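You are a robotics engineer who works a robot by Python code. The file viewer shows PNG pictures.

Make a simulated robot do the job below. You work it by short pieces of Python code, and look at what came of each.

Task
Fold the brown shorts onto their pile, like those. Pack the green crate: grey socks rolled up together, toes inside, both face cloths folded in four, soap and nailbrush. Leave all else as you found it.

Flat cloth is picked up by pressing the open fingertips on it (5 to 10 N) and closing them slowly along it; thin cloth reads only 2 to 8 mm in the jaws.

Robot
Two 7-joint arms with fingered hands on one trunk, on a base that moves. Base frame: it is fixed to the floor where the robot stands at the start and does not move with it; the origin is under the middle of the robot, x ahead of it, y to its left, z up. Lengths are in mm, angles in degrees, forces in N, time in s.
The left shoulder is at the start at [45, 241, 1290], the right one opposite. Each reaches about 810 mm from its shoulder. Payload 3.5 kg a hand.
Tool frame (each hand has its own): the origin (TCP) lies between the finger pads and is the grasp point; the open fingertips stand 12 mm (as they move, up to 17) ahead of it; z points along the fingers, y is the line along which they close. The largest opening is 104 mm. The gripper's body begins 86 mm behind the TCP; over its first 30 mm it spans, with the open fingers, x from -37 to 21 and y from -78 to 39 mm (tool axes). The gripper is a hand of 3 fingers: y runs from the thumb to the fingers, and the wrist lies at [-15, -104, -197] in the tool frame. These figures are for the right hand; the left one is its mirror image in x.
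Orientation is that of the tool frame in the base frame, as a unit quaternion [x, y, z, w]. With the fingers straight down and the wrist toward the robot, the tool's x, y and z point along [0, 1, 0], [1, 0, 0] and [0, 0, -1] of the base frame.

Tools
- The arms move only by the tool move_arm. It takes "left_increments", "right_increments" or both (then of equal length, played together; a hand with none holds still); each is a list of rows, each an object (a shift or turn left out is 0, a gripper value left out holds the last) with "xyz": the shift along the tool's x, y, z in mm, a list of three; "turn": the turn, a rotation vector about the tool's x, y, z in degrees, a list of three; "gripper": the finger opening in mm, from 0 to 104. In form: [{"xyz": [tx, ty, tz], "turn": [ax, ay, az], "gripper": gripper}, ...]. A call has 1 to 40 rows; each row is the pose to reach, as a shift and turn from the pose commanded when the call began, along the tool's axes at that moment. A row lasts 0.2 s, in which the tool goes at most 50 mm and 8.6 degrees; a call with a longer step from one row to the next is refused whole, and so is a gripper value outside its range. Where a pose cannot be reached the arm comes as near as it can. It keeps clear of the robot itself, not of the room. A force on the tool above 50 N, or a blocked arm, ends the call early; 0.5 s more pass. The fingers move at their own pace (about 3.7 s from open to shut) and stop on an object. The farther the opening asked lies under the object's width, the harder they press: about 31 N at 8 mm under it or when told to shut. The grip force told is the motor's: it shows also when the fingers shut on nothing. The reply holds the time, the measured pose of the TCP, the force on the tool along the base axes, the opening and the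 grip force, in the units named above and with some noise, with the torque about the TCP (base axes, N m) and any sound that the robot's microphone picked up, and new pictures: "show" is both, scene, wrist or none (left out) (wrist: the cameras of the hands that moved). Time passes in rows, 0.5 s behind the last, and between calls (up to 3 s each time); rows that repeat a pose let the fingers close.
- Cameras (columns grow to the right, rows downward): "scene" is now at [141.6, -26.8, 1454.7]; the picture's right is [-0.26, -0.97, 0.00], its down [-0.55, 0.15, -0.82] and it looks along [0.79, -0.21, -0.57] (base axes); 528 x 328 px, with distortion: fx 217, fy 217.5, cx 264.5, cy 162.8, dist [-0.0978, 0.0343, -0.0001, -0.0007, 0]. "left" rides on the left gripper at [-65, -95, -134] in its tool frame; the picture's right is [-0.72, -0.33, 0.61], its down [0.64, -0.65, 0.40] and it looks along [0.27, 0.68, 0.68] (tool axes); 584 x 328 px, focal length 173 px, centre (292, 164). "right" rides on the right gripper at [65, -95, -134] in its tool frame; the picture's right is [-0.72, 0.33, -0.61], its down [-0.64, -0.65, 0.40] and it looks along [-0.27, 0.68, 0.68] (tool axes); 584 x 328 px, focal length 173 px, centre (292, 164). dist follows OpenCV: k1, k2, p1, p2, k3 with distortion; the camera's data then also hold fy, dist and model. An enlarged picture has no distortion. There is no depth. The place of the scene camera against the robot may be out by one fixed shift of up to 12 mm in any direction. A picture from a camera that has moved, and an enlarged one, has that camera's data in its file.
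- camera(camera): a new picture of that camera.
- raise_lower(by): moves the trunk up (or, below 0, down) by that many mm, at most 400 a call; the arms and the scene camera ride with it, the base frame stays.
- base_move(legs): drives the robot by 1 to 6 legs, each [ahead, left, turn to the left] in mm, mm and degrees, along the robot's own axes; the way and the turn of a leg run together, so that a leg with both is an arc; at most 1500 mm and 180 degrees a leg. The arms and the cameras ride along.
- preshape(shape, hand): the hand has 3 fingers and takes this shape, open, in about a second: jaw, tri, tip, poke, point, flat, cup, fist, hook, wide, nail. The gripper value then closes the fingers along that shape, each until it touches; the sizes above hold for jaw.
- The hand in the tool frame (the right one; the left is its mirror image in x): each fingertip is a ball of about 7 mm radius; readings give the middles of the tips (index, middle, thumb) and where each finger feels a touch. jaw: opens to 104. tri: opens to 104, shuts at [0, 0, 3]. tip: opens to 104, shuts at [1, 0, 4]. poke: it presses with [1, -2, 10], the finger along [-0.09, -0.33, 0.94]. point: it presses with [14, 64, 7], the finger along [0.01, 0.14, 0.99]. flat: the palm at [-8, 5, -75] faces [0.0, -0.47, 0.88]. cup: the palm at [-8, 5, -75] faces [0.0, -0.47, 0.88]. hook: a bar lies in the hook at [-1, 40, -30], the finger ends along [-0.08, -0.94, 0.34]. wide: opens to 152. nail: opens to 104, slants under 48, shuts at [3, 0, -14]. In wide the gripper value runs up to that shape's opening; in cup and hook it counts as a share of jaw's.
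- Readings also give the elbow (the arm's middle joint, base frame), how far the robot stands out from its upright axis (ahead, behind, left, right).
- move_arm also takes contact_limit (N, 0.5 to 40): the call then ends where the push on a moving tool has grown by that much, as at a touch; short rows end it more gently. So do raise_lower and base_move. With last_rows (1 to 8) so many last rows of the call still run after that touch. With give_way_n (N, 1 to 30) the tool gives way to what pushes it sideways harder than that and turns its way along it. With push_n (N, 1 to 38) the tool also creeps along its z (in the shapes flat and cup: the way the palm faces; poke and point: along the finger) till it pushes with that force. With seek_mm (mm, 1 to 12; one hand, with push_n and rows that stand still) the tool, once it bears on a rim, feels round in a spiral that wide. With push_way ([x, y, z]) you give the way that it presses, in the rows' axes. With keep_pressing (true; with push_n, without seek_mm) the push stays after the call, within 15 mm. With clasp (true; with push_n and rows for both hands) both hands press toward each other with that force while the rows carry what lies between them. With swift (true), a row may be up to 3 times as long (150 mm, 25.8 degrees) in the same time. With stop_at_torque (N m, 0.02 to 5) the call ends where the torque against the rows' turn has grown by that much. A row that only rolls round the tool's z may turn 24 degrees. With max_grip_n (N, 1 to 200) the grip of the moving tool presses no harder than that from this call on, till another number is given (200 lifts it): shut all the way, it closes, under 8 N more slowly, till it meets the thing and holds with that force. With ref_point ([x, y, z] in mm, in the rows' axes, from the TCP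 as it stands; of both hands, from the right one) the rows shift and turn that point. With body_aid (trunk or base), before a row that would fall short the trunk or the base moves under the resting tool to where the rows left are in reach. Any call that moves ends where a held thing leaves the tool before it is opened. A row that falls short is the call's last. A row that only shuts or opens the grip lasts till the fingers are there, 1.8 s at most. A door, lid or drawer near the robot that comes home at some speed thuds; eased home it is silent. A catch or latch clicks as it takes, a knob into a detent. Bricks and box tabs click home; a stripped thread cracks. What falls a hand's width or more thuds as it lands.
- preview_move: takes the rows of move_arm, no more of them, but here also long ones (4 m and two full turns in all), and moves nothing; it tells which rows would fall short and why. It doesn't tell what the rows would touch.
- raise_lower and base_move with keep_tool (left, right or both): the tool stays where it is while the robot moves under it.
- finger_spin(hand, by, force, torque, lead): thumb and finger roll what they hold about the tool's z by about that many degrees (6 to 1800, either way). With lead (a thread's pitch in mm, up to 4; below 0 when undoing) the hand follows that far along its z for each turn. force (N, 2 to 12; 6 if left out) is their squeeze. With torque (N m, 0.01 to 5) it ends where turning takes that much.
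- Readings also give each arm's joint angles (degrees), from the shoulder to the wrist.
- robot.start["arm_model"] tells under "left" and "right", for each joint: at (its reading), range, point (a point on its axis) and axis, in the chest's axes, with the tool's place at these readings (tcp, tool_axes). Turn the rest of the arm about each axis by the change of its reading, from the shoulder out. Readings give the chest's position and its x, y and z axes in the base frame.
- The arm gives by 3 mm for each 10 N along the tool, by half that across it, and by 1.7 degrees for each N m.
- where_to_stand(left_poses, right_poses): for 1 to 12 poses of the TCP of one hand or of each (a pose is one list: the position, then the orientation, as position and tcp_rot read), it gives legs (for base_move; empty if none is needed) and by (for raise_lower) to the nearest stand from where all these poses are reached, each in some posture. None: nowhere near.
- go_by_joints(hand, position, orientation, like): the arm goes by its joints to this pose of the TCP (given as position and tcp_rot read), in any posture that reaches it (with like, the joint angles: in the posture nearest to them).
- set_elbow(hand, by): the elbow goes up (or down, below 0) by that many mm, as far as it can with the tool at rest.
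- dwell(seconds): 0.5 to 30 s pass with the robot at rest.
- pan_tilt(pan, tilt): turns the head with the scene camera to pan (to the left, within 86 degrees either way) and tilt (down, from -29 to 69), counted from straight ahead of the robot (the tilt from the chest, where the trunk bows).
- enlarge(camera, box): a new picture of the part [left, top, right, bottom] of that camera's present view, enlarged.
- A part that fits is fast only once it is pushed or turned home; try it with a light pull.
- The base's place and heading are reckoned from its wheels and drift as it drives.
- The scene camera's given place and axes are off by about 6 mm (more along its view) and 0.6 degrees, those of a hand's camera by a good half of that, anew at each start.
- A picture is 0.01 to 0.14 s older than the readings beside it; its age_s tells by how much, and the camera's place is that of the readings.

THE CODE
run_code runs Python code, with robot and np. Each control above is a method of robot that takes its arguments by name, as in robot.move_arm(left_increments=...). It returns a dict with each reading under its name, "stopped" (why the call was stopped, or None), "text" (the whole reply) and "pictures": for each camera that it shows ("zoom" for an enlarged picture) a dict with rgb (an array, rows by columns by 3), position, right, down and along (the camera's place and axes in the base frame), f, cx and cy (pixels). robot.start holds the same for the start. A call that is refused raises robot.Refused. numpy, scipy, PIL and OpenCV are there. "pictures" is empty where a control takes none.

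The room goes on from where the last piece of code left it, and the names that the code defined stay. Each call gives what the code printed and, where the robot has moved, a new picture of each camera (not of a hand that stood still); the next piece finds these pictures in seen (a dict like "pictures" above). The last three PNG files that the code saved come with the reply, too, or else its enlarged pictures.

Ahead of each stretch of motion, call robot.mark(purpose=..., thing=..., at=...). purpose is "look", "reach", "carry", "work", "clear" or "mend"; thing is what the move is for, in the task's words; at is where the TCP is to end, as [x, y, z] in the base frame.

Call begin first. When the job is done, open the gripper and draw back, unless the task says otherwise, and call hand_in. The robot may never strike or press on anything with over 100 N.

Request:
begin()

```text
The code runs in /workdir/runs/start0.
t: 0.0
left_position: [467.4, 70.1, 1113.7]
left_tcp_rot: [0.707, 0.707, -0.001, 0.0]
left_wrist_force: [0.0, 0.0, 0.0]
left_wrist_torque: [0.0, 0.0, 0.0]
left_finger_gap: 103.7
left_grasp_force: 0.1
left_shape: jaw
left_fingertips: [[-6.9, 58.5, 3.4], [11.5, 58.7, 4.5], [-0.2, -59.3, 1.8]]
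left_joint angles: [85.5, 27.8, -76.5, 116.5, 50.2, -97.9, 80.9]
left_elbow: [323.0, 357.0, 1255.0]
right_position: [464.6, -324.8, 1033.0]
right_tcp_rot: [0.707, 0.707, -0.001, -0.001]
right_wrist_force: [0.0, 0.0, 0.0]
right_wrist_torque: [0.0, 0.0, 0.0]
right_finger_gap: 103.5
right_grasp_force: 0.0
right_shape: jaw
right_fingertips: [[6.1, 58.2, 3.2], [-11.3, 59.4, 4.1], [0.2, -58.0, 2.2]]
right_joint angles: [21.9, 30.4, 1.6, 121.0, 29.6, -98.8, 14.0]
right_elbow: [152.0, -394.0, 1052.0]
trunk travel left (down, up): [-386.0, 369.0]
robot x, y, heading: [-2.5, 1.5, -0.1]
stands out: [540.0, 240.0, 420.0, 460.0]
chest position: [24.9, -0.0, 1291.4]
chest axes: [[0.9976, 0.0, -0.0693], [0.0, 1.0, 0.0], [0.0693, 0.0, 0.9976]]
head pan, tilt: [-15.1, 34.7]
at 0 s; pictures: scene, right, left
```

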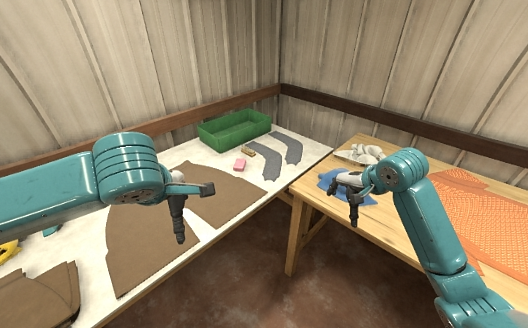

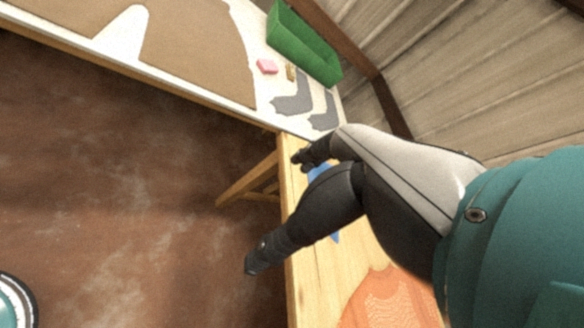

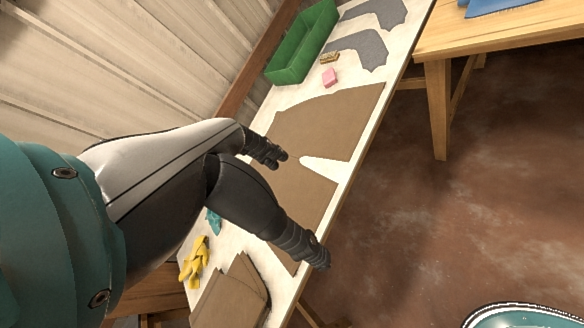

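```python
import pprint
s=robot.start
for k,v in s.items():
    if k=='pictures':
        for c,p in v.items():
            print(c,{kk:(vv if kk!='rgb' else vv.shape) for kk,vv in p.items()})
    elif k!='text': print(k,v)
print([m for m in dir(robot) if not m.startswith('_')])
r=robot.enlarge(camera='scene',box=[170,90,350,200])
r=robot.enlarge(camera='scene',box=[300,120,528,280])
r=robot.enlarge(camera='scene',box=[0,180,240,328])
print(r['text'])
```

```text
stopped None
t 0.0
left_position [467.4, 70.1, 1113.7]
left_tcp_rot [0.707, 0.707, -0.001, 0.0]
left_wrist_force [0.0, 0.0, 0.0]
left_wrist_torque [0.0, 0.0, 0.0]
left_finger_gap 103.7
left_grasp_force 0.1
left_shape jaw
left_fingertips [[-6.9, 58.5, 3.4], [11.5, 58.7, 4.5], [-0.2, -59.3, 1.8]]
left_joint angles [85.5, 27.8, -76.5, 116.5, 50.2, -97.9, 80.9]
left_elbow [323.0, 357.0, 1255.0]
right_position [464.6, -324.8, 1033.0]
right_tcp_rot [0.707, 0.707, -0.001, -0.001]
right_wrist_force [0.0, 0.0, 0.0]
right_wrist_torque [0.0, 0.0, 0.0]
right_finger_gap 103.5
right_grasp_force 0.0
right_shape jaw
right_fingertips [[6.1, 58.2, 3.2], [-11.3, 59.4, 4.1], [0.2, -58.0, 2.2]]
right_joint angles [21.9, 30.4, 1.6, 121.0, 29.6, -98.8, 14.0]
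right_elbow [152.0, -394.0, 1052.0]
trunk travel left (down, up) [-386.0, 369.0]
robot x, y, heading [-2.5, 1.5, -0.1]
stands out [540.0, 240.0, 420.0, 460.0]
chest position [24.9, -0.0, 1291.4]
chest axes [[0.9976, 0.0, -0.0693], [0.0, 1.0, 0.0], [0.0693, 0.0, 0.9976]]
head pan, tilt [-15.1, 34.7]
scene {'position': array([ 141.6,  -26.8, 1454.7]), 'right': array([-0.2601, -0.9656,  0.    ]), 'down': array([-0.5493,  0.1479, -0.8225]), 'along': array([ 0.7941, -0.2139, -0.5688]), 'f': 217.0, 'cx': 264.5, 'cy': 162.8, 'fy': 217.5, 'dist': array([-0.0978,  0.0343, -0.0001, -0.0007,  0.    ]), 'model': 'radial', 'age_s': 0.096, 'rgb': (328, 528, 3)}
right {'position': array([ 369.4, -259.5, 1167.9]), 'right': array([ 0.328 , -0.7186,  0.6131]), 'down': array([-0.6535, -0.6413, -0.4021]), 'along': array([ 0.6822, -0.2688, -0.68  ]), 'f': 173.3, 'cx': 292.0, 'cy': 164.0, 'age_s': 0.089, 'rgb': (328, 584, 3)}
left {'position': array([ 372.5,    6. , 1246.7]), 'right': array([-0.328 , -0.7203, -0.6113]), 'down': array([-0.6536,  0.6402, -0.4037]), 'along': array([ 0.6821,  0.2671, -0.6807]), 'f': 173.3, 'cx': 292.0, 'cy': 164.0, 'age_s': 0.073, 'rgb': (328, 584, 3)}
arm_model {'left': {'at': [85.49, 27.82, -76.52, 116.45, 50.15, -97.88, 80.89], 'range': [[-66.0, 170.0], [-23.0, 147.0], [-147.0, 147.0], [2.0, 144.0], [-164.0, 164.0], [-115.0, 115.0], [-172.0, 172.0]], 'point': [[20.0, 173.5, 0.0], [20.0, 240.5, 0.0], [99.8, 282.7, -6.3], [299.4, 356.6, -15.3], [330.7, 270.4, 3.9], [336.1, 85.3, 43.1], [372.1, 85.3, 1.5]], 'axis': [[0.0, -1.0, 0.0], [0.0786, 0.0, 0.9969], [-0.8817, -0.4667, 0.0696], [0.032, -0.2062, -0.978], [-0.0287, 0.9779, -0.2071], [-0.7466, -0.1588, -0.6461], [-0.6545, 0.0007, 0.7561]], 'slides': [False, False, False, False, False, False, False], 'tcp': [453.7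, 70.0, -146.6], 'tool_axes': [[0.0001, 1.0, -0.0009], [0.9977, -0.0001, 0.0677], [0.0677, -0.0009, -0.9977]]}, 'right': {'at': [21.86, 30.44, 1.61, 121.01, 29.62, -98.75, 14.04], 'range': [[-66.0, 170.0], [-23.0, 147.0], [-147.0, 147.0], [2.0, 144.0], [-164.0, 164.0], [-115.0, 115.0], [-172.0, 172.0]], 'point': [[20.0, -173.5, 0.0], [20.0, -240.5, 0.0], [49.0, -286.4, -72.4], [143.3, -394.0, -230.3], [220.6, -385.5, -178.1], [338.9, -340.0, -37.6], [374.9, -340.0, -79.1]], 'axis': [[0.0, -1.0, 0.0], [-0.9281, 0.0, -0.3723], [0.321, -0.5066, -0.8002], [-0.2147, -0.8618, 0.4595], [0.6253, 0.2402, 0.7425], [0.1842, -0.97, 0.1586], [0.6544, 0.0006, -0.7561]], 'slides': [False, False, False, False, False, False, False], 'tcp': [456.5, -324.8, -227.3], 'tool_axes': [[-0.0007, 1.0, 0.0002], [0.9977, 0.0007, 0.0676], [0.0676, 0.0002, -0.9977]]}}
['Refused', 'start']
2.04 times; it has an f, cx and cy of its own
at 0 s; pictures: 002_zoom.png, 003_zoom.png, 004_zoom.png
```

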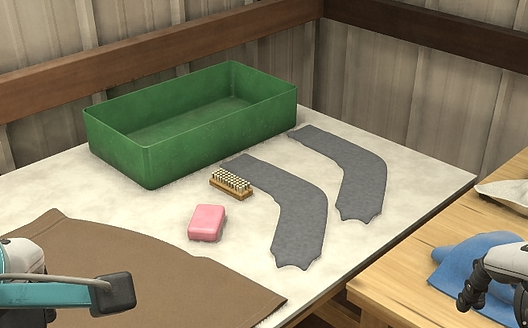

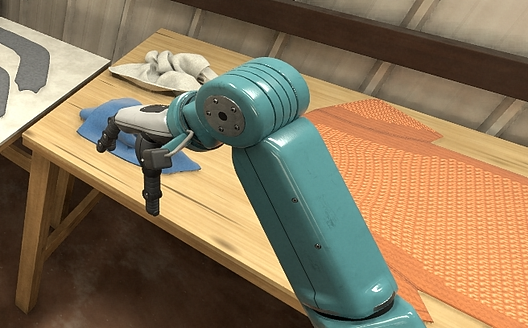

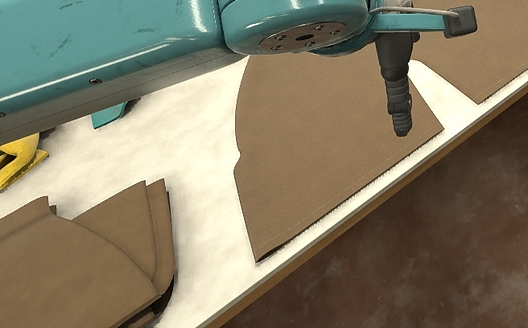

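```python
import cv2, json
from PIL import Image
from scipy.spatial.transform import Rotation as R
np.set_printoptions(precision=1,suppress=True,linewidth=160)
def ray(p,u,v):
    f=p['f']; fy=p.get('fy',f)
    if 'dist' in p and p['dist'] is not None and np.any(p['dist']):
        K=np.array([[f,0,p['cx']],[0,fy,p['cy']],[0,0,1.]])
        x,y=cv2.undistortPointsIter(np.array([[[u,v]]],float),K,np.array(p['dist'],float),None,None,(3,50,1e-9))[0,0]
    else:
        x,y=(u-p['cx'])/f,(v-p['cy'])/fy
    d=np.array(p['right'])*x+np.array(p['down'])*y+np.array(p['along'])
    return np.array(p['position'],float),d/np.linalg.norm(d)
def onz(p,u,v,z):
    o,d=ray(p,u,v); return o+d*(z-o[2])/d[2]
def proj(p,X):
    X=np.atleast_2d(np.array(X,float))-p['position']
    x=X@p['right'];y=X@p['down'];z=X@p['along']
    x=x/z;y=y/z
    if 'dist' in p and p['dist'] is not None and np.any(p['dist']):
        k1,k2,p1,p2,k3=p['dist'];r2=x*x+y*y;g=1+k1*r2+k2*r2**2+k3*r2**3
        x,y=x*g+2*p1*x*y+p2*(r2+2*x*x),y*g+p1*(r2+2*y*y)+2*p2*x*y
    return np.stack([p['f']*x+p['cx'],p.get('fy',p['f'])*y+p['cy']],1)
def tri(obs):
    A=np.zeros((3,3));b=np.zeros(3);rs=[]
    for p,u,v in obs:
        o,d=ray(p,u,v);M=np.eye(3)-np.outer(d,d);A+=M;b+=M@o;rs.append((o,M))
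    X=np.linalg.solve(A,b)
    return X,[round(float(np.linalg.norm(M@(X-o))),1) for o,M in rs]
def save(p,name,s=2):
    im=p['rgb'] if isinstance(p,dict) else p
    Image.fromarray(cv2.resize(im,None,fx=s,fy=s,interpolation=cv2.INTER_CUBIC)).save(name)
P0=robot.start['pictures']
robot.mark(purpose='look',thing='pile of shorts',at=[467,70,1114])
r=robot.pan_tilt(pan=50,tilt=45); PL=r['pictures']['scene']; save(PL,'L.png')
robot.mark(purpose='look',thing='face cloths',at=[465,-325,1033])
r=robot.pan_tilt(pan=-55,tilt=40); PR=r['pictures']['scene']; save(PR,'R.png')
print(r['text'])
```

```text
t: 4.0
left_position: [467.4, 70.0, 1113.7]
left_tcp_rot: [0.707, 0.707, -0.001, 0.0]
left_wrist_force: [0.0, 0.0, -0.1]
left_wrist_torque: [0.0, 0.0, 0.0]
left_finger_gap: 103.7
left_grasp_force: 0.1
left_shape: jaw
left_fingertips: [[-6.9, 58.5, 3.4], [11.5, 58.7, 4.5], [-0.2, -59.3, 1.8]]
left_joint angles: [85.5, 27.8, -76.5, 116.5, 50.2, -97.9, 80.9]
left_elbow: [323.0, 357.0, 1255.0]
right_position: [464.6, -324.8, 1033.1]
right_tcp_rot: [0.707, 0.707, -0.001, -0.001]
right_wrist_force: [0.0, 0.0, -0.1]
right_wrist_torque: [0.0, 0.0, 0.0]
right_finger_gap: 103.5
right_grasp_force: 0.0
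right_shape: jaw
right_fingertips: [[6.1, 58.2, 3.2], [-11.3, 59.4, 4.1], [0.2, -58.0, 2.2]]
right_joint angles: [21.9, 30.4, 1.6, 121.0, 29.6, -98.7, 14.0]
right_elbow: [152.0, -394.0, 1052.0]
trunk travel left (down, up): [-386.0, 369.0]
robot x, y, heading: [-2.5, 1.5, -0.1]
stands out: [540.0, 240.0, 420.0, 460.0]
chest position: [24.9, -0.0, 1291.4]
chest axes: [[0.9976, 0.0, -0.0693], [0.0, 1.0, 0.0], [0.0693, 0.0, 0.9976]]
head pan, tilt: [-55.0, 39.9]
at 4 s; pictures: scene, L.png, R.png
```

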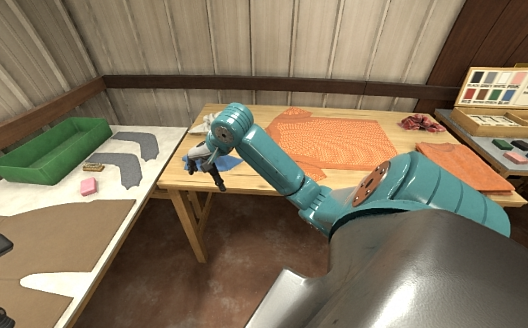

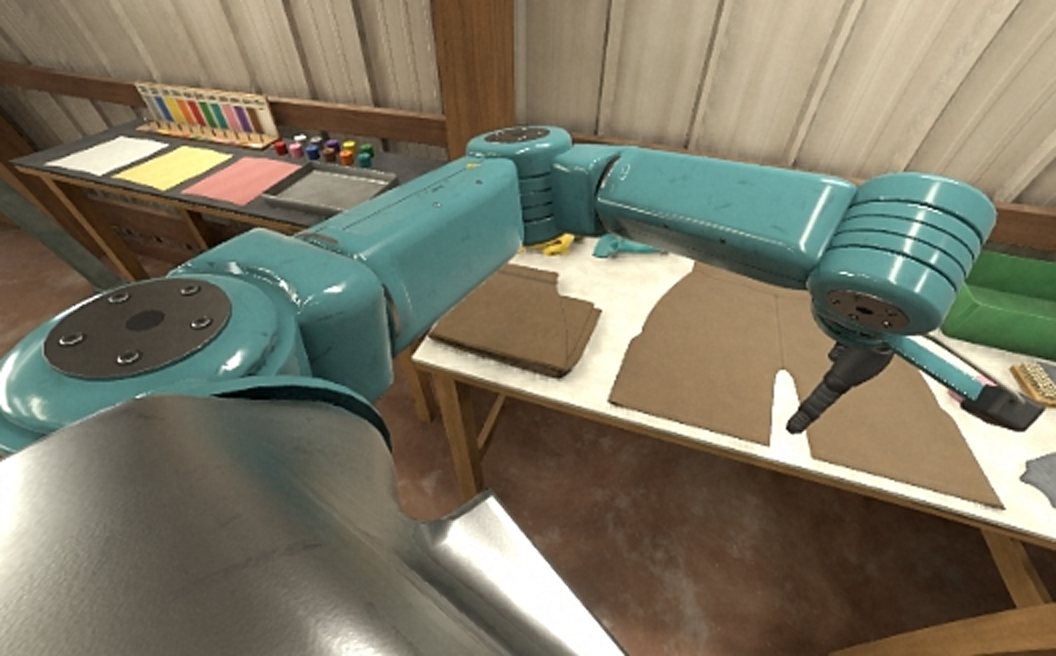

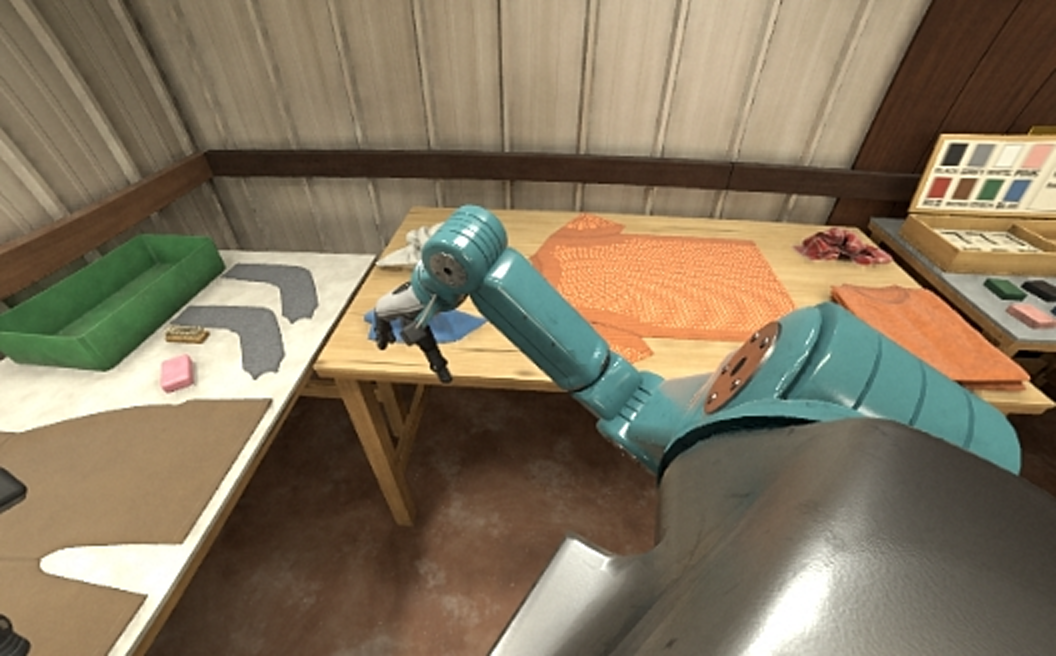

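```python
a=robot.enlarge(camera='scene',box=[165,100,265,180])['pictures']['zoom']
b=robot.enlarge(camera='scene',box=[380,100,470,156])['pictures']['zoom']
c=robot.enlarge(camera='scene',box=[0,105,190,215])['pictures']['zoom']
ZR1,ZR2,ZR3=a,b,c
save(a,'a.png');save(b,'b.png');save(c,'c.png')
```

```text
at 4 s; pictures: a.png, b.png, c.png
```

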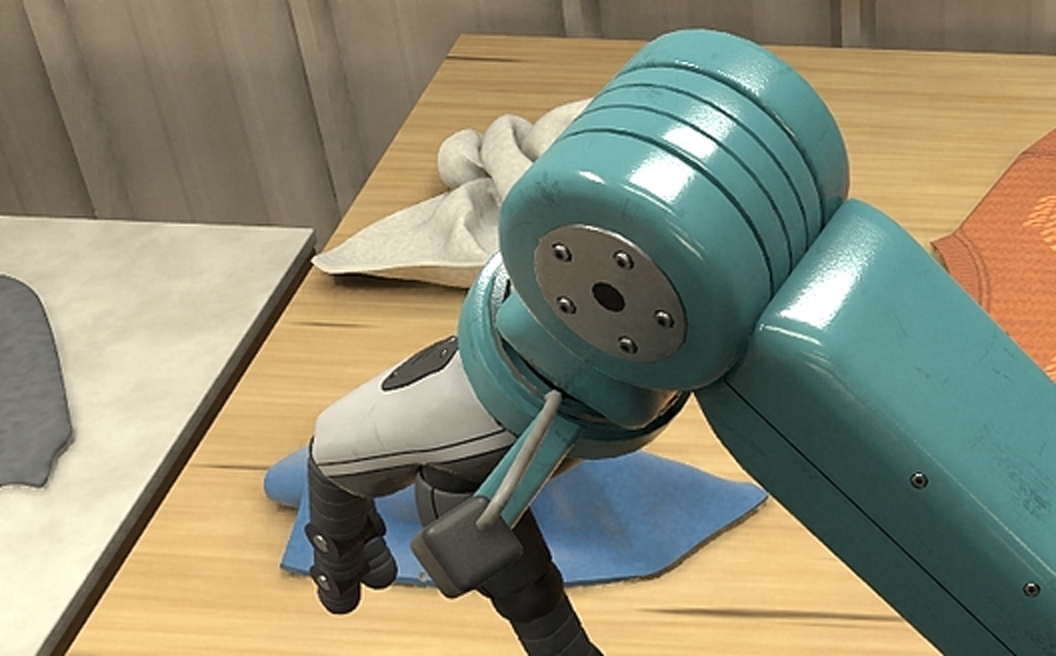

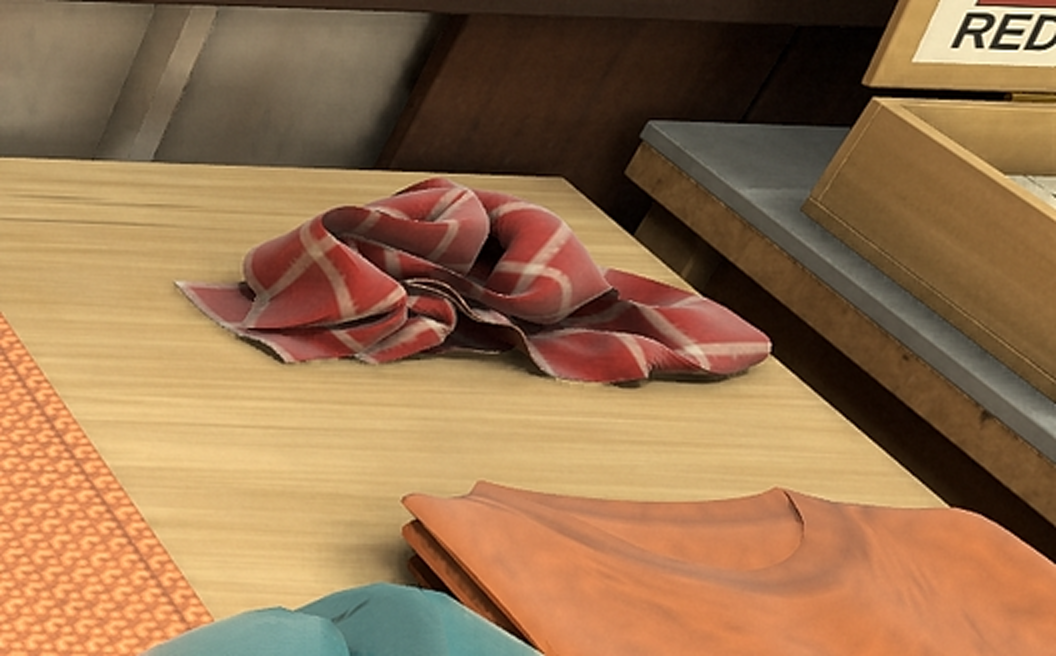

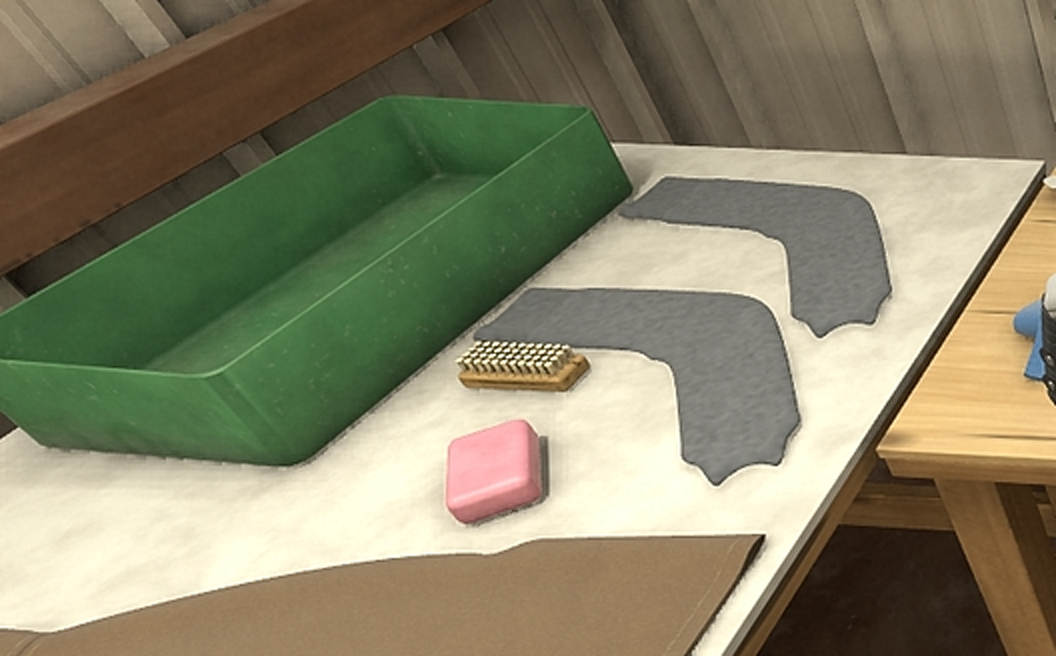

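```python
a=robot.enlarge(camera='left',box=[240,0,480,180])['pictures']['zoom']
b=robot.enlarge(camera='left',box=[150,160,400,328])['pictures']['zoom']
c=robot.enlarge(camera='right',box=[160,0,400,180])['pictures']['zoom']
ZL1,ZL2,ZRr=a,b,c
for z in (a,b,c): print(z['rgb'].shape,z['f'],z['cx'],z['cy'])
save(a,'a.png');save(b,'b.png');save(c,'c.png')
```

```text
(328, 584, 3) 315.8 168.1 298.8
(328, 584, 3) 338.4 325.2 7.8
(328, 584, 3) 315.8 313.9 298.8
at 4 s; pictures: a.png, b.png, c.png
```

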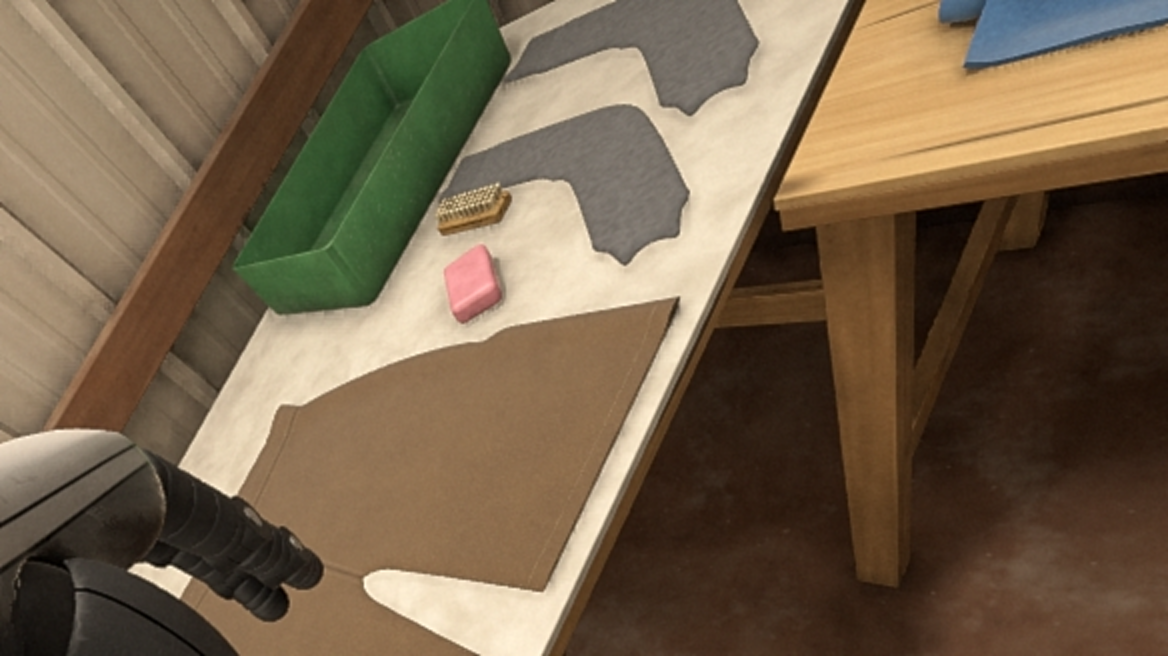

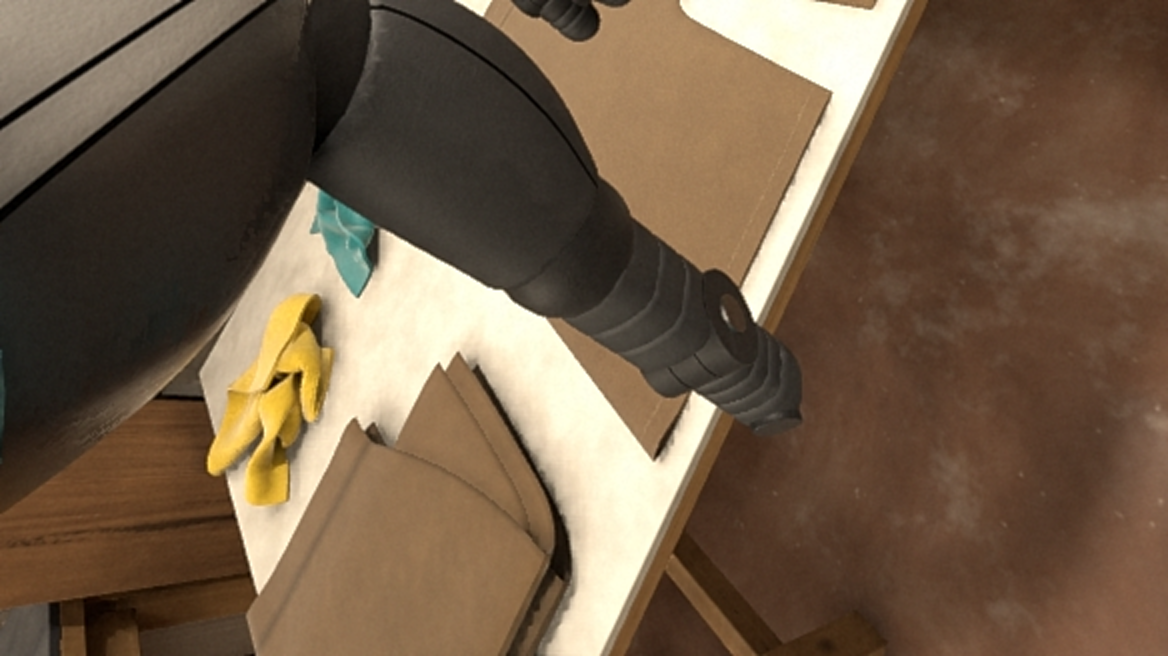

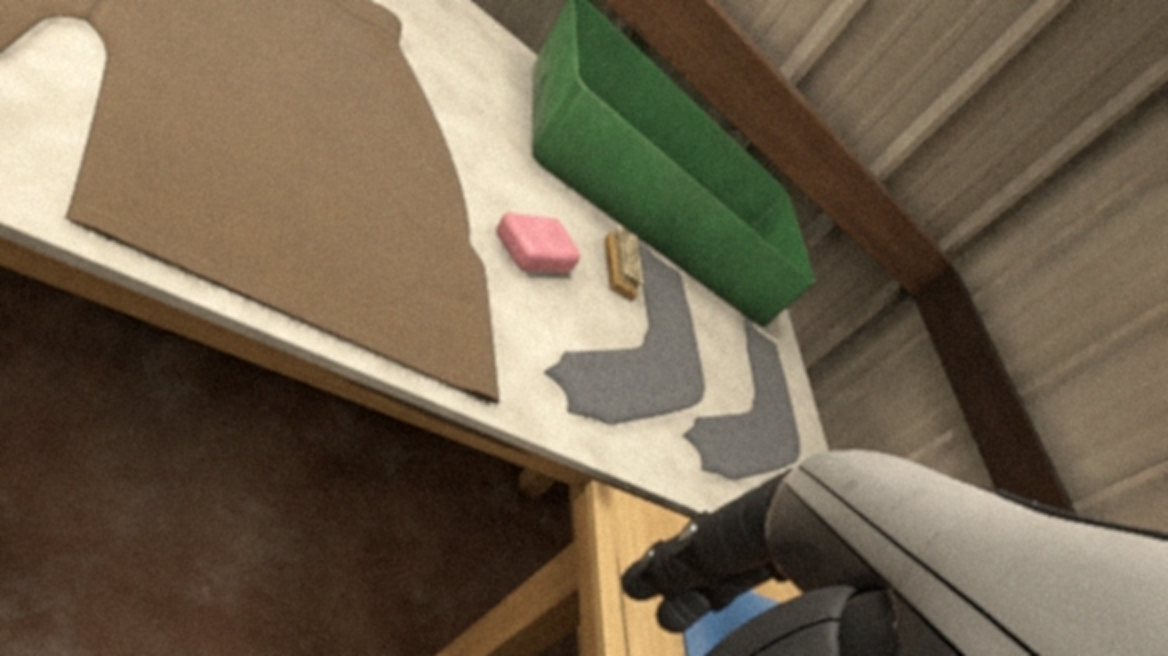

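```python
def h(p,u,v,s=2): return (p,(u+.5)/s-.5,(v+.5)/s-.5)
print('shorts R hem corner',tri([h(ZL1,679,297),h(ZRr,497,402),h(ZR3,765,535)]))
print('shorts R inner hem',tri([h(ZL1,545,591),h(ZRr,67,217),h(PR,183,544)]))
print('sock1 toe',tri([h(ZL1,626,265),h(ZRr,545,373),h(ZR3,717,486)]))
print('sock2 toe',tri([h(ZL1,691,115),h(ZRr,684,435),h(ZR3,821,338)]))
print('crate near top corner',tri([h(ZL1,328,247),h(ZRr,580,82),h(ZR3,212,376)]))
print('wood corner',tri([h(ZL1,775,200),h(ZR3,877,448)]))
print('blue corner',tri([h(ZL1,964,66),h(ZR1,281,569)]))
print('shorts L hem',tri([h(ZL2,655,459),h(PL,609,402)]))
```

```text
shorts R hem corner (array([ 798.8, -222.4,  818. ]), [4.1, 8.1, 10.6])
shorts R inner hem (array([654.2,  10.3, 819.1]), [6.7, 4.8, 8.2])
sock1 toe (array([ 885.8, -231.5,  809.3]), [2.9, 7.2, 9.4])
sock2 toe (array([ 988.8, -381.5,  806.8]), [1.5, 7.6, 9.1])
crate near top corner (array([1172.2,  -55.3,  905.8]), [1.3, 7.5, 8.5])
wood corner (array([ 846.2, -340.7,  789.2]), [5.5, 5.5])
blue corner (array([ 802. , -459.6,  804.6]), [4.8, 4.8])
shorts L hem (array([488.4, 318.1, 813.6]), [0.9, 0.9])
at 4 s; pictures: none, as the robot has not moved
```

```python
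def ortho(p,z,ur,vr,hd=30,res=2.0,grid=100,org=(0,0)):
    # image: up = +U (heading hd), left = +V
    c,s=np.cos(np.radians(hd)),np.sin(np.radians(hd))
    us=np.arange(ur[1],ur[0],-res);vs=np.arange(vr[1],vr[0],-res)
    VV,UU=np.meshgrid(vs,us)
    X=np.stack([org[0]+UU*c-VV*s,org[1]+UU*s+VV*c,np.full_like(UU,z)],-1).reshape(-1,3)
    uv=proj(p,X).reshape(UU.shape+(2,)).astype(np.float32)
    D=(X-p['position']); dz=D@p['along']
    bad=((dz<20)|(np.hypot(D@p['right'],D@p['down'])>2.2*dz)).reshape(UU.shape)
    uv[bad]=-10
    im=cv2.remap(p['rgb'],uv[...,0],uv[...,1],cv2.INTER_CUBIC)
    if grid: im=gridon(im,ur,vr,res,grid)
    return im
def gridon(im,ur,vr,res,grid):
    im=im.copy();ov=im.copy()
    for u in np.arange(np.ceil(ur[0]/grid)*grid,ur[1],grid):
        y=int(round((ur[1]-u)/res));cv2.line(ov,(0,y),(im.shape[1],y),(0,255,255),1)
    for v in np.arange(np.ceil(vr[0]/grid)*grid,vr[1],grid):
        x=int(round((vr[1]-v)/res));cv2.line(ov,(x,0),(x,im.shape[0]),(0,255,255),1)
    im=cv2.addWeighted(ov,.35,im,.65,0)
    for u in np.arange(np.ceil(ur[0]/grid)*grid,ur[1],grid):
        y=int(round((ur[1]-u)/res));cv2.putText(im,str(int(u)),(2,y-2),0,.4,(255,0,0),1)
    for v in np.arange(np.ceil(vr[0]/grid)*grid,vr[1],grid):
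        x=int(round((vr[1]-v)/res));cv2.putText(im,str(int(v)),(x+2,12),0,.4,(255,0,0),1)
    return im
UR,VR=(-100,1400),(-1700,700)
save(ortho(PL,812,(400,1300),(-900,700),res=1.5),'a.png',1)
save(ortho(PR,805,(-700,1300),(-1600,0),res=2),'b.png',1)
save(ortho(P0['scene'],812,(200,1300),(-1500,400),res=1.6),'c.png',1)
```

```text
at 4 s; pictures: a.png, b.png, c.png
```

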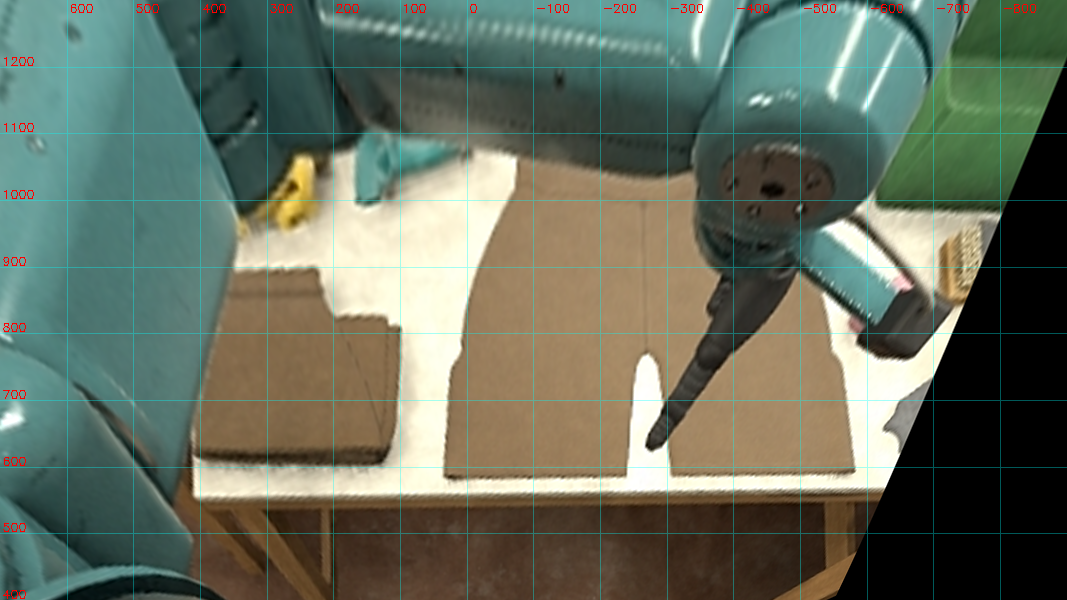

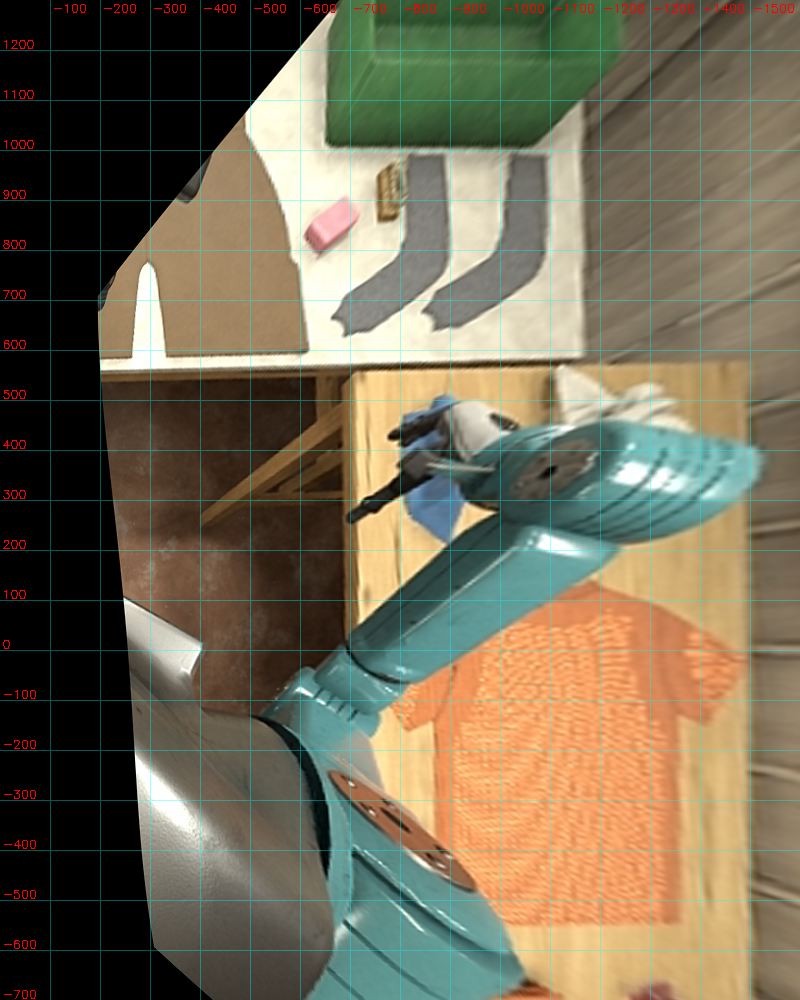

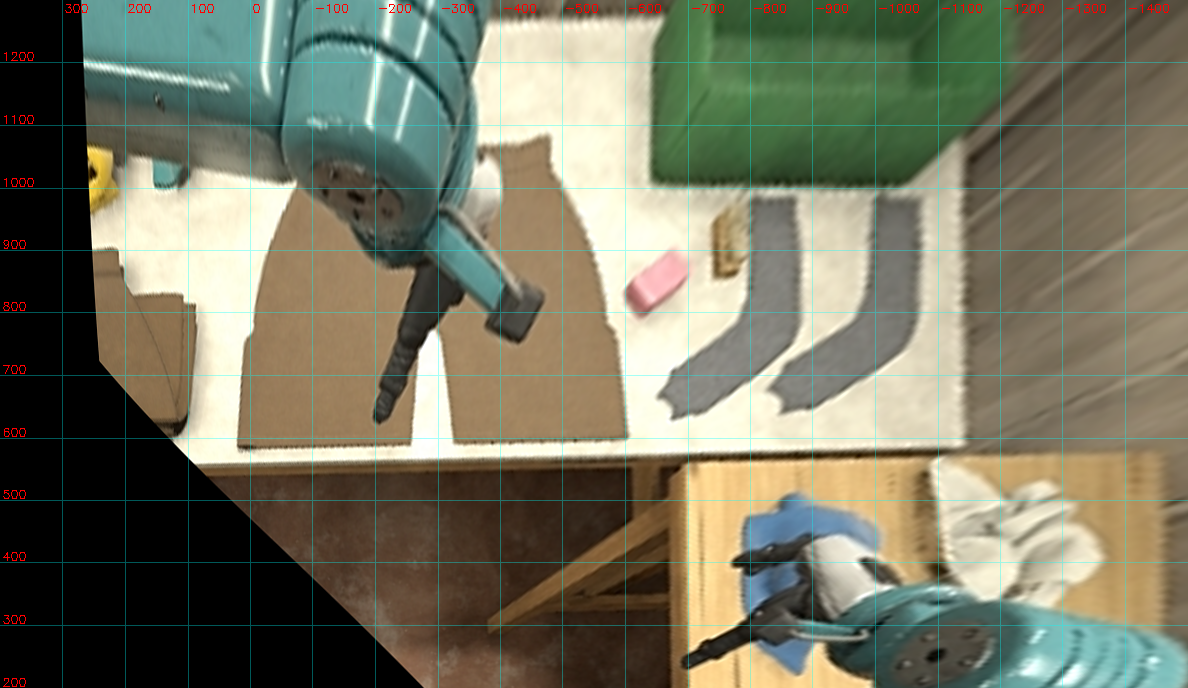

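```python
HD=30.0
def rz(a):
    a=np.radians(a);return np.array([[np.cos(a),-np.sin(a),0],[np.sin(a),np.cos(a),0],[0,0,1]])
RT=rz(HD)
def W(u,v,z): return RT@np.array([u,v,z],float)
def T(p): return RT.T@np.array(p,float)
R0=np.array([[0,1,0],[1,0,0],[0,0,-1.]]).T
def ori(yaw=0,pitch=0,roll=0):
    # yaw: heading of tool y relative to U; pitch>0: fingers lean forward (along heading); roll>0: fingers lean to the left
    return rz(HD+yaw)@R.from_euler('x',roll,degrees=True).as_matrix()@R.from_euler('y',-pitch,degrees=True).as_matrix()@R0
def pose(u,v,z,yaw=0,pitch=0,roll=0): return list(map(float,W(u,v,z)))+list(map(float,R.from_matrix(ori(yaw,pitch,roll)).as_quat()))
def wts(**k):
    try:
        r=robot.where_to_stand(**k); return r['text']
    except robot.Refused as e: return 'REF '+str(e)
print(wts(left_poses=[pose(620,0,815),pose(620,-560,815)],right_poses=[pose(1040,-100,815),pose(1040,-450,815)]))
print(wts(right_poses=[pose(950,-1030,815,-45)]))
print(wts(right_poses=[pose(700,-900,815,-45)]))
print(wts(right_poses=[pose(1100,-950,850,-30)]))
print(wts(right_poses=[pose(1100,-720,850,-20)]))
print(wts(left_poses=[pose(450,-1150,815,-90)]))
r=robot.preview_move(right_increments=[{'xyz':[0,350,218]}]);print(r['text'])
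r=robot.preview_move(right_increments=[{'xyz':[0,200,218]}]);print(r['text'])
```

```text
legs: None
by: None
legs: [[525.0, -300.0, 0.0], [0.0, 0.0, 60.0]]
by: -200.0
legs: [[450.0, -150.0, 0.0]]
by: -100.0
legs: [[600.0, -150.0, 0.0], [0.0, 0.0, 60.0]]
by: -100.0
legs: [[600.0, -75.0, 0.0], [0.0, 0.0, 30.0]]
by: -100.0
legs: [[375.0, -300.0, 0.0], [0.0, 0.0, -60.0]]
by: -300.0
right hand would fall short: row 1 (row 1: the arm is stretched; short by 149.0 mm and 0.0 degrees; the last pose is in reach with the trunk moved by -300.0 mm; with body_aid the robot looks for a place from which the rows are in reach)
right fingertips at the last pose, as now bent (base frame): [[872.0, -318.0, 811.0], [873.0, -335.0, 810.0], [755.0, -325.0, 813.0]]
right hand would fall short: row 1 (row 1: the arm is stretched; short by 12.0 mm and 0.0 degrees; the last pose is in reach with the trunk moved by -100.0 mm; with body_aid the robot looks for a place from which the rows are in reach)
right fingertips at the last pose, as now bent (base frame): [[722.0, -319.0, 812.0], [723.0, -336.0, 811.0], [605.0, -325.0, 813.0]]
at 4 s; pictures: scene
```

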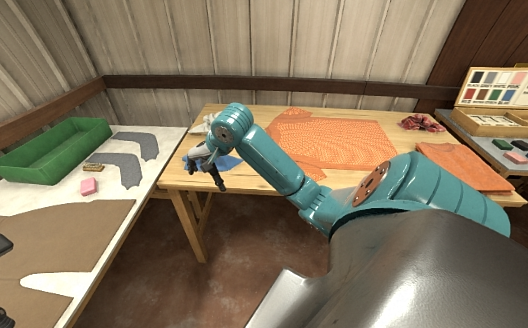

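```python
AM=robot.start['arm_model']
def fk(hand,q,full=False):
    m=AM[hand];Rr=np.eye(3);t=np.zeros(3);pts=[];axs=[]
    for i in range(7):
        a=np.array(m['axis'][i]);a=a/np.linalg.norm(a);p=np.array(m['point'][i])
        pts.append(Rr@p+t);axs.append(Rr@a)
        Ri=R.from_rotvec(a*np.radians(q[i]-m['at'][i])).as_matrix()
        t=Rr@(p-Ri@p)+t;Rr=Rr@Ri
    P=Rr@np.array(m['tcp'])+t;O=Rr@np.array(m['tool_axes']).T
    return (P,O,np.array(pts),np.array(axs)) if full else (P,O)
for hd in('left','right'):
    P,O,pts,ax=fk(hd,[0,0,0,0,0,0,0],True);print(hd,P,'\n',O.round(2),'\n',pts,'\n',ax.round(2))
for z in (100,200,300):
    print(z,[onz(P0['left'],u,v,z)[:2].round() for u,v in[(463,318),(490,304),(540,300),(580,303)]],[onz(P0['right'],u,v,z)[:2].round() for u,v in[(0,271),(22,285),(34,305),(38,325)]])
a=robot.enlarge(camera='left',box=[400,230,584,328])['pictures']['zoom']
b=robot.enlarge(camera='right',box=[0,230,184,328])['pictures']['zoom']
```

```text
left [ -15.4  225.4 -800.5] 
 [[-0.   0.8 -0.6]
 [ 1.   0.  -0. ]
 [ 0.  -0.6 -0.8]] 
 [[  20.   173.5    0. ]
 [  20.   240.5    0. ]
 [  20.   240.5  -90.5]
 [  48.6  240.5 -301.6]
 [  19.9  240.5 -390.8]
 [  19.9  240.5 -580. ]
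 [  19.8  240.5 -635.1]] 
 [[ 0. -1.  0.]
 [ 1.  0.  0.]
 [ 0.  0.  1.]
 [ 0. -1. -0.]
 [-0. -0.  1.]
 [ 0. -1. -0.]
 [-0. -0.  1.]]
right [ -15.3 -225.4 -800.4] 
 [[ 0.   0.8 -0.6]
 [ 1.  -0.   0. ]
 [ 0.  -0.6 -0.8]] 
 [[  20.  -173.5    0. ]
 [  20.  -240.5    0. ]
 [  20.  -240.6  -90.5]
 [  48.7 -240.5 -301.6]
 [  19.9 -240.5 -390.8]
 [  19.9 -240.5 -580. ]
 [  20.  -240.5 -634.9]] 
 [[ 0. -1.  0.]
 [-1.  0.  0.]
 [-0.  0. -1.]
 [-0. -1. -0.]
 [-0.  0. -1.]
 [-0. -1. -0.]
 [-0.  0. -1.]]
100 [array([217.,  93.]), array([224., -20.]), array([ 189., -154.]), array([ 153., -230.])] [array([220.,  38.]), array([210., -35.]), array([ 182., -104.]), array([ 147., -156.])]
200 [array([231.,  86.]), array([237., -18.]), array([ 205., -140.]), array([ 172., -210.])] [array([234.,  10.]), array([225., -56.]), array([ 199., -119.]), array([ 168., -166.])]
300 [array([244.,  78.]), array([250., -15.]), array([ 221., -126.]), array([ 191., -189.])] [array([248., -18.]), array([240., -77.]), array([ 217., -133.]), array([ 189., -176.])]
at 4 s; pictures: 023_zoom.png, 024_zoom.png
```

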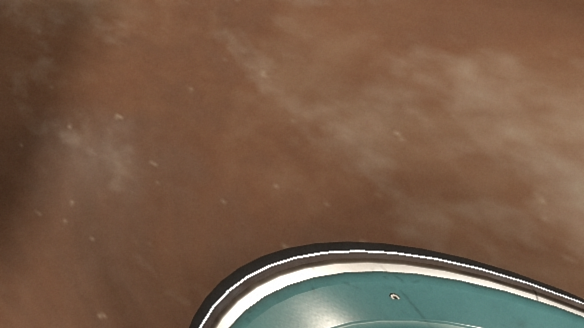

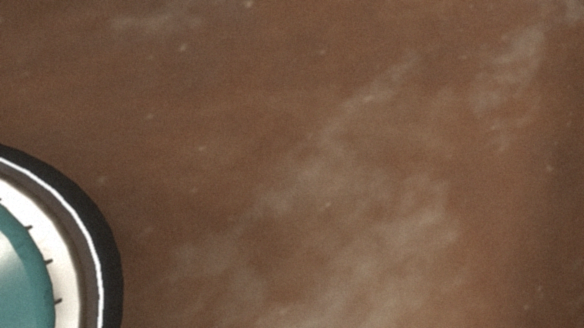

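```python
import re,time
def prev_wrist(x,z):
    # right wrist at (x,-241,z), tool down
    tcp=np.array([x+104,-241+15,z-197]);d=tcp-np.array([464.6,-324.8,1033.0])
    r=robot.preview_move(right_increments=[{'xyz':[float(d[1]),float(d[0]),float(-d[2])]}])
    return r['text'].split('\n')[0]
t0=time.time()
for z in (1250,1100,1010,900):
    out=[]
    for x in range(540,900,20):
        t=prev_wrist(x,z)
        m=re.search(r'trunk moved by (-?[\d.]+)',t)
        out.append((x,'ok' if 'short' not in t else (m.group(1) if m else 'no')))
    print(z,out)
print(time.time()-t0); print(t)
```

```text
1250 [(540, 'ok'), (560, 'ok'), (580, 'ok'), (600, 'ok'), (620, 'ok'), (640, '-50.0'), (660, '-150.0'), (680, 'no'), (700, '-150.0'), (720, '-300.0'), (740, 'no'), (760, 'no'), (780, 'no'), (800, '-150.0'), (820, '-300.0'), (840, 'no'), (860, 'no'), (880, 'no')]
1100 [(540, 'ok'), (560, 'ok'), (580, 'ok'), (600, '-100.0'), (620, '-150.0'), (640, '-200.0'), (660, '-250.0'), (680, '-200.0'), (700, '-250.0'), (720, '-300.0'), (740, '-300.0'), (760, '-300.0'), (780, '-150.0'), (800, '-150.0'), (820, '-150.0'), (840, '-300.0'), (860, '-300.0'), (880, '-150.0')]
1010 [(540, 'ok'), (560, '-100.0'), (580, '-100.0'), (600, '-150.0'), (620, '-200.0'), (640, '-200.0'), (660, '-250.0'), (680, '-300.0'), (700, '-350.0'), (720, '-300.0'), (740, '-350.0'), (760, '-300.0'), (780, '-300.0'), (800, '-150.0'), (820, '-300.0'), (840, '-300.0'), (860, '-300.0'), (880, '-300.0')]
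900 [(540, '-150.0'), (560, '-150.0'), (580, '-200.0'), (600, '-200.0'), (620, '-250.0'), (640, '-250.0'), (660, '-300.0'), (680, '-300.0'), (700, '-350.0'), (720, '-300.0'), (740, '-350.0'), (760, '-300.0'), (780, '-300.0'), (800, '-300.0'), (820, '-300.0'), (840, '-300.0'), (860, '-300.0'), (880, '-300.0')]
16.519888162612915
right hand would fall short: row 1 (row 1: the arm is stretched; short by 351.0 mm and 0.0 degrees; no clear posture reaches the last pose from here; it does with the base 200.0 mm ahead and 0.0 to the left and the trunk moved by -300.0; with body_aid the robot looks for a place from which the rows are in reach)
at 4 s; pictures: scene
```

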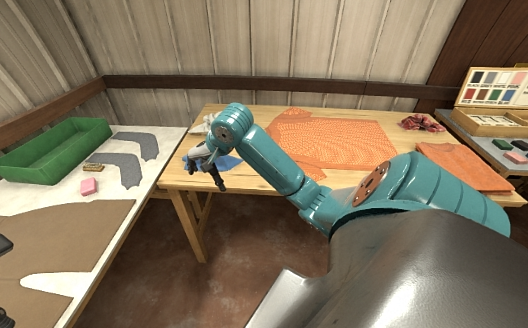

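```python
a=robot.enlarge(camera='left',box=[170,240,300,328])['pictures']['zoom'];ZP=a
save(a,'a.png')
b=robot.enlarge(camera='left',box=[160,195,250,295])['pictures']['zoom']
save(b,'b.png')
c=robot.enlarge(camera='left',box=[325,5,405,75])['pictures']['zoom']
save(c,'c.png')
```

```text
at 4 s; pictures: a.png, b.png, c.png
```

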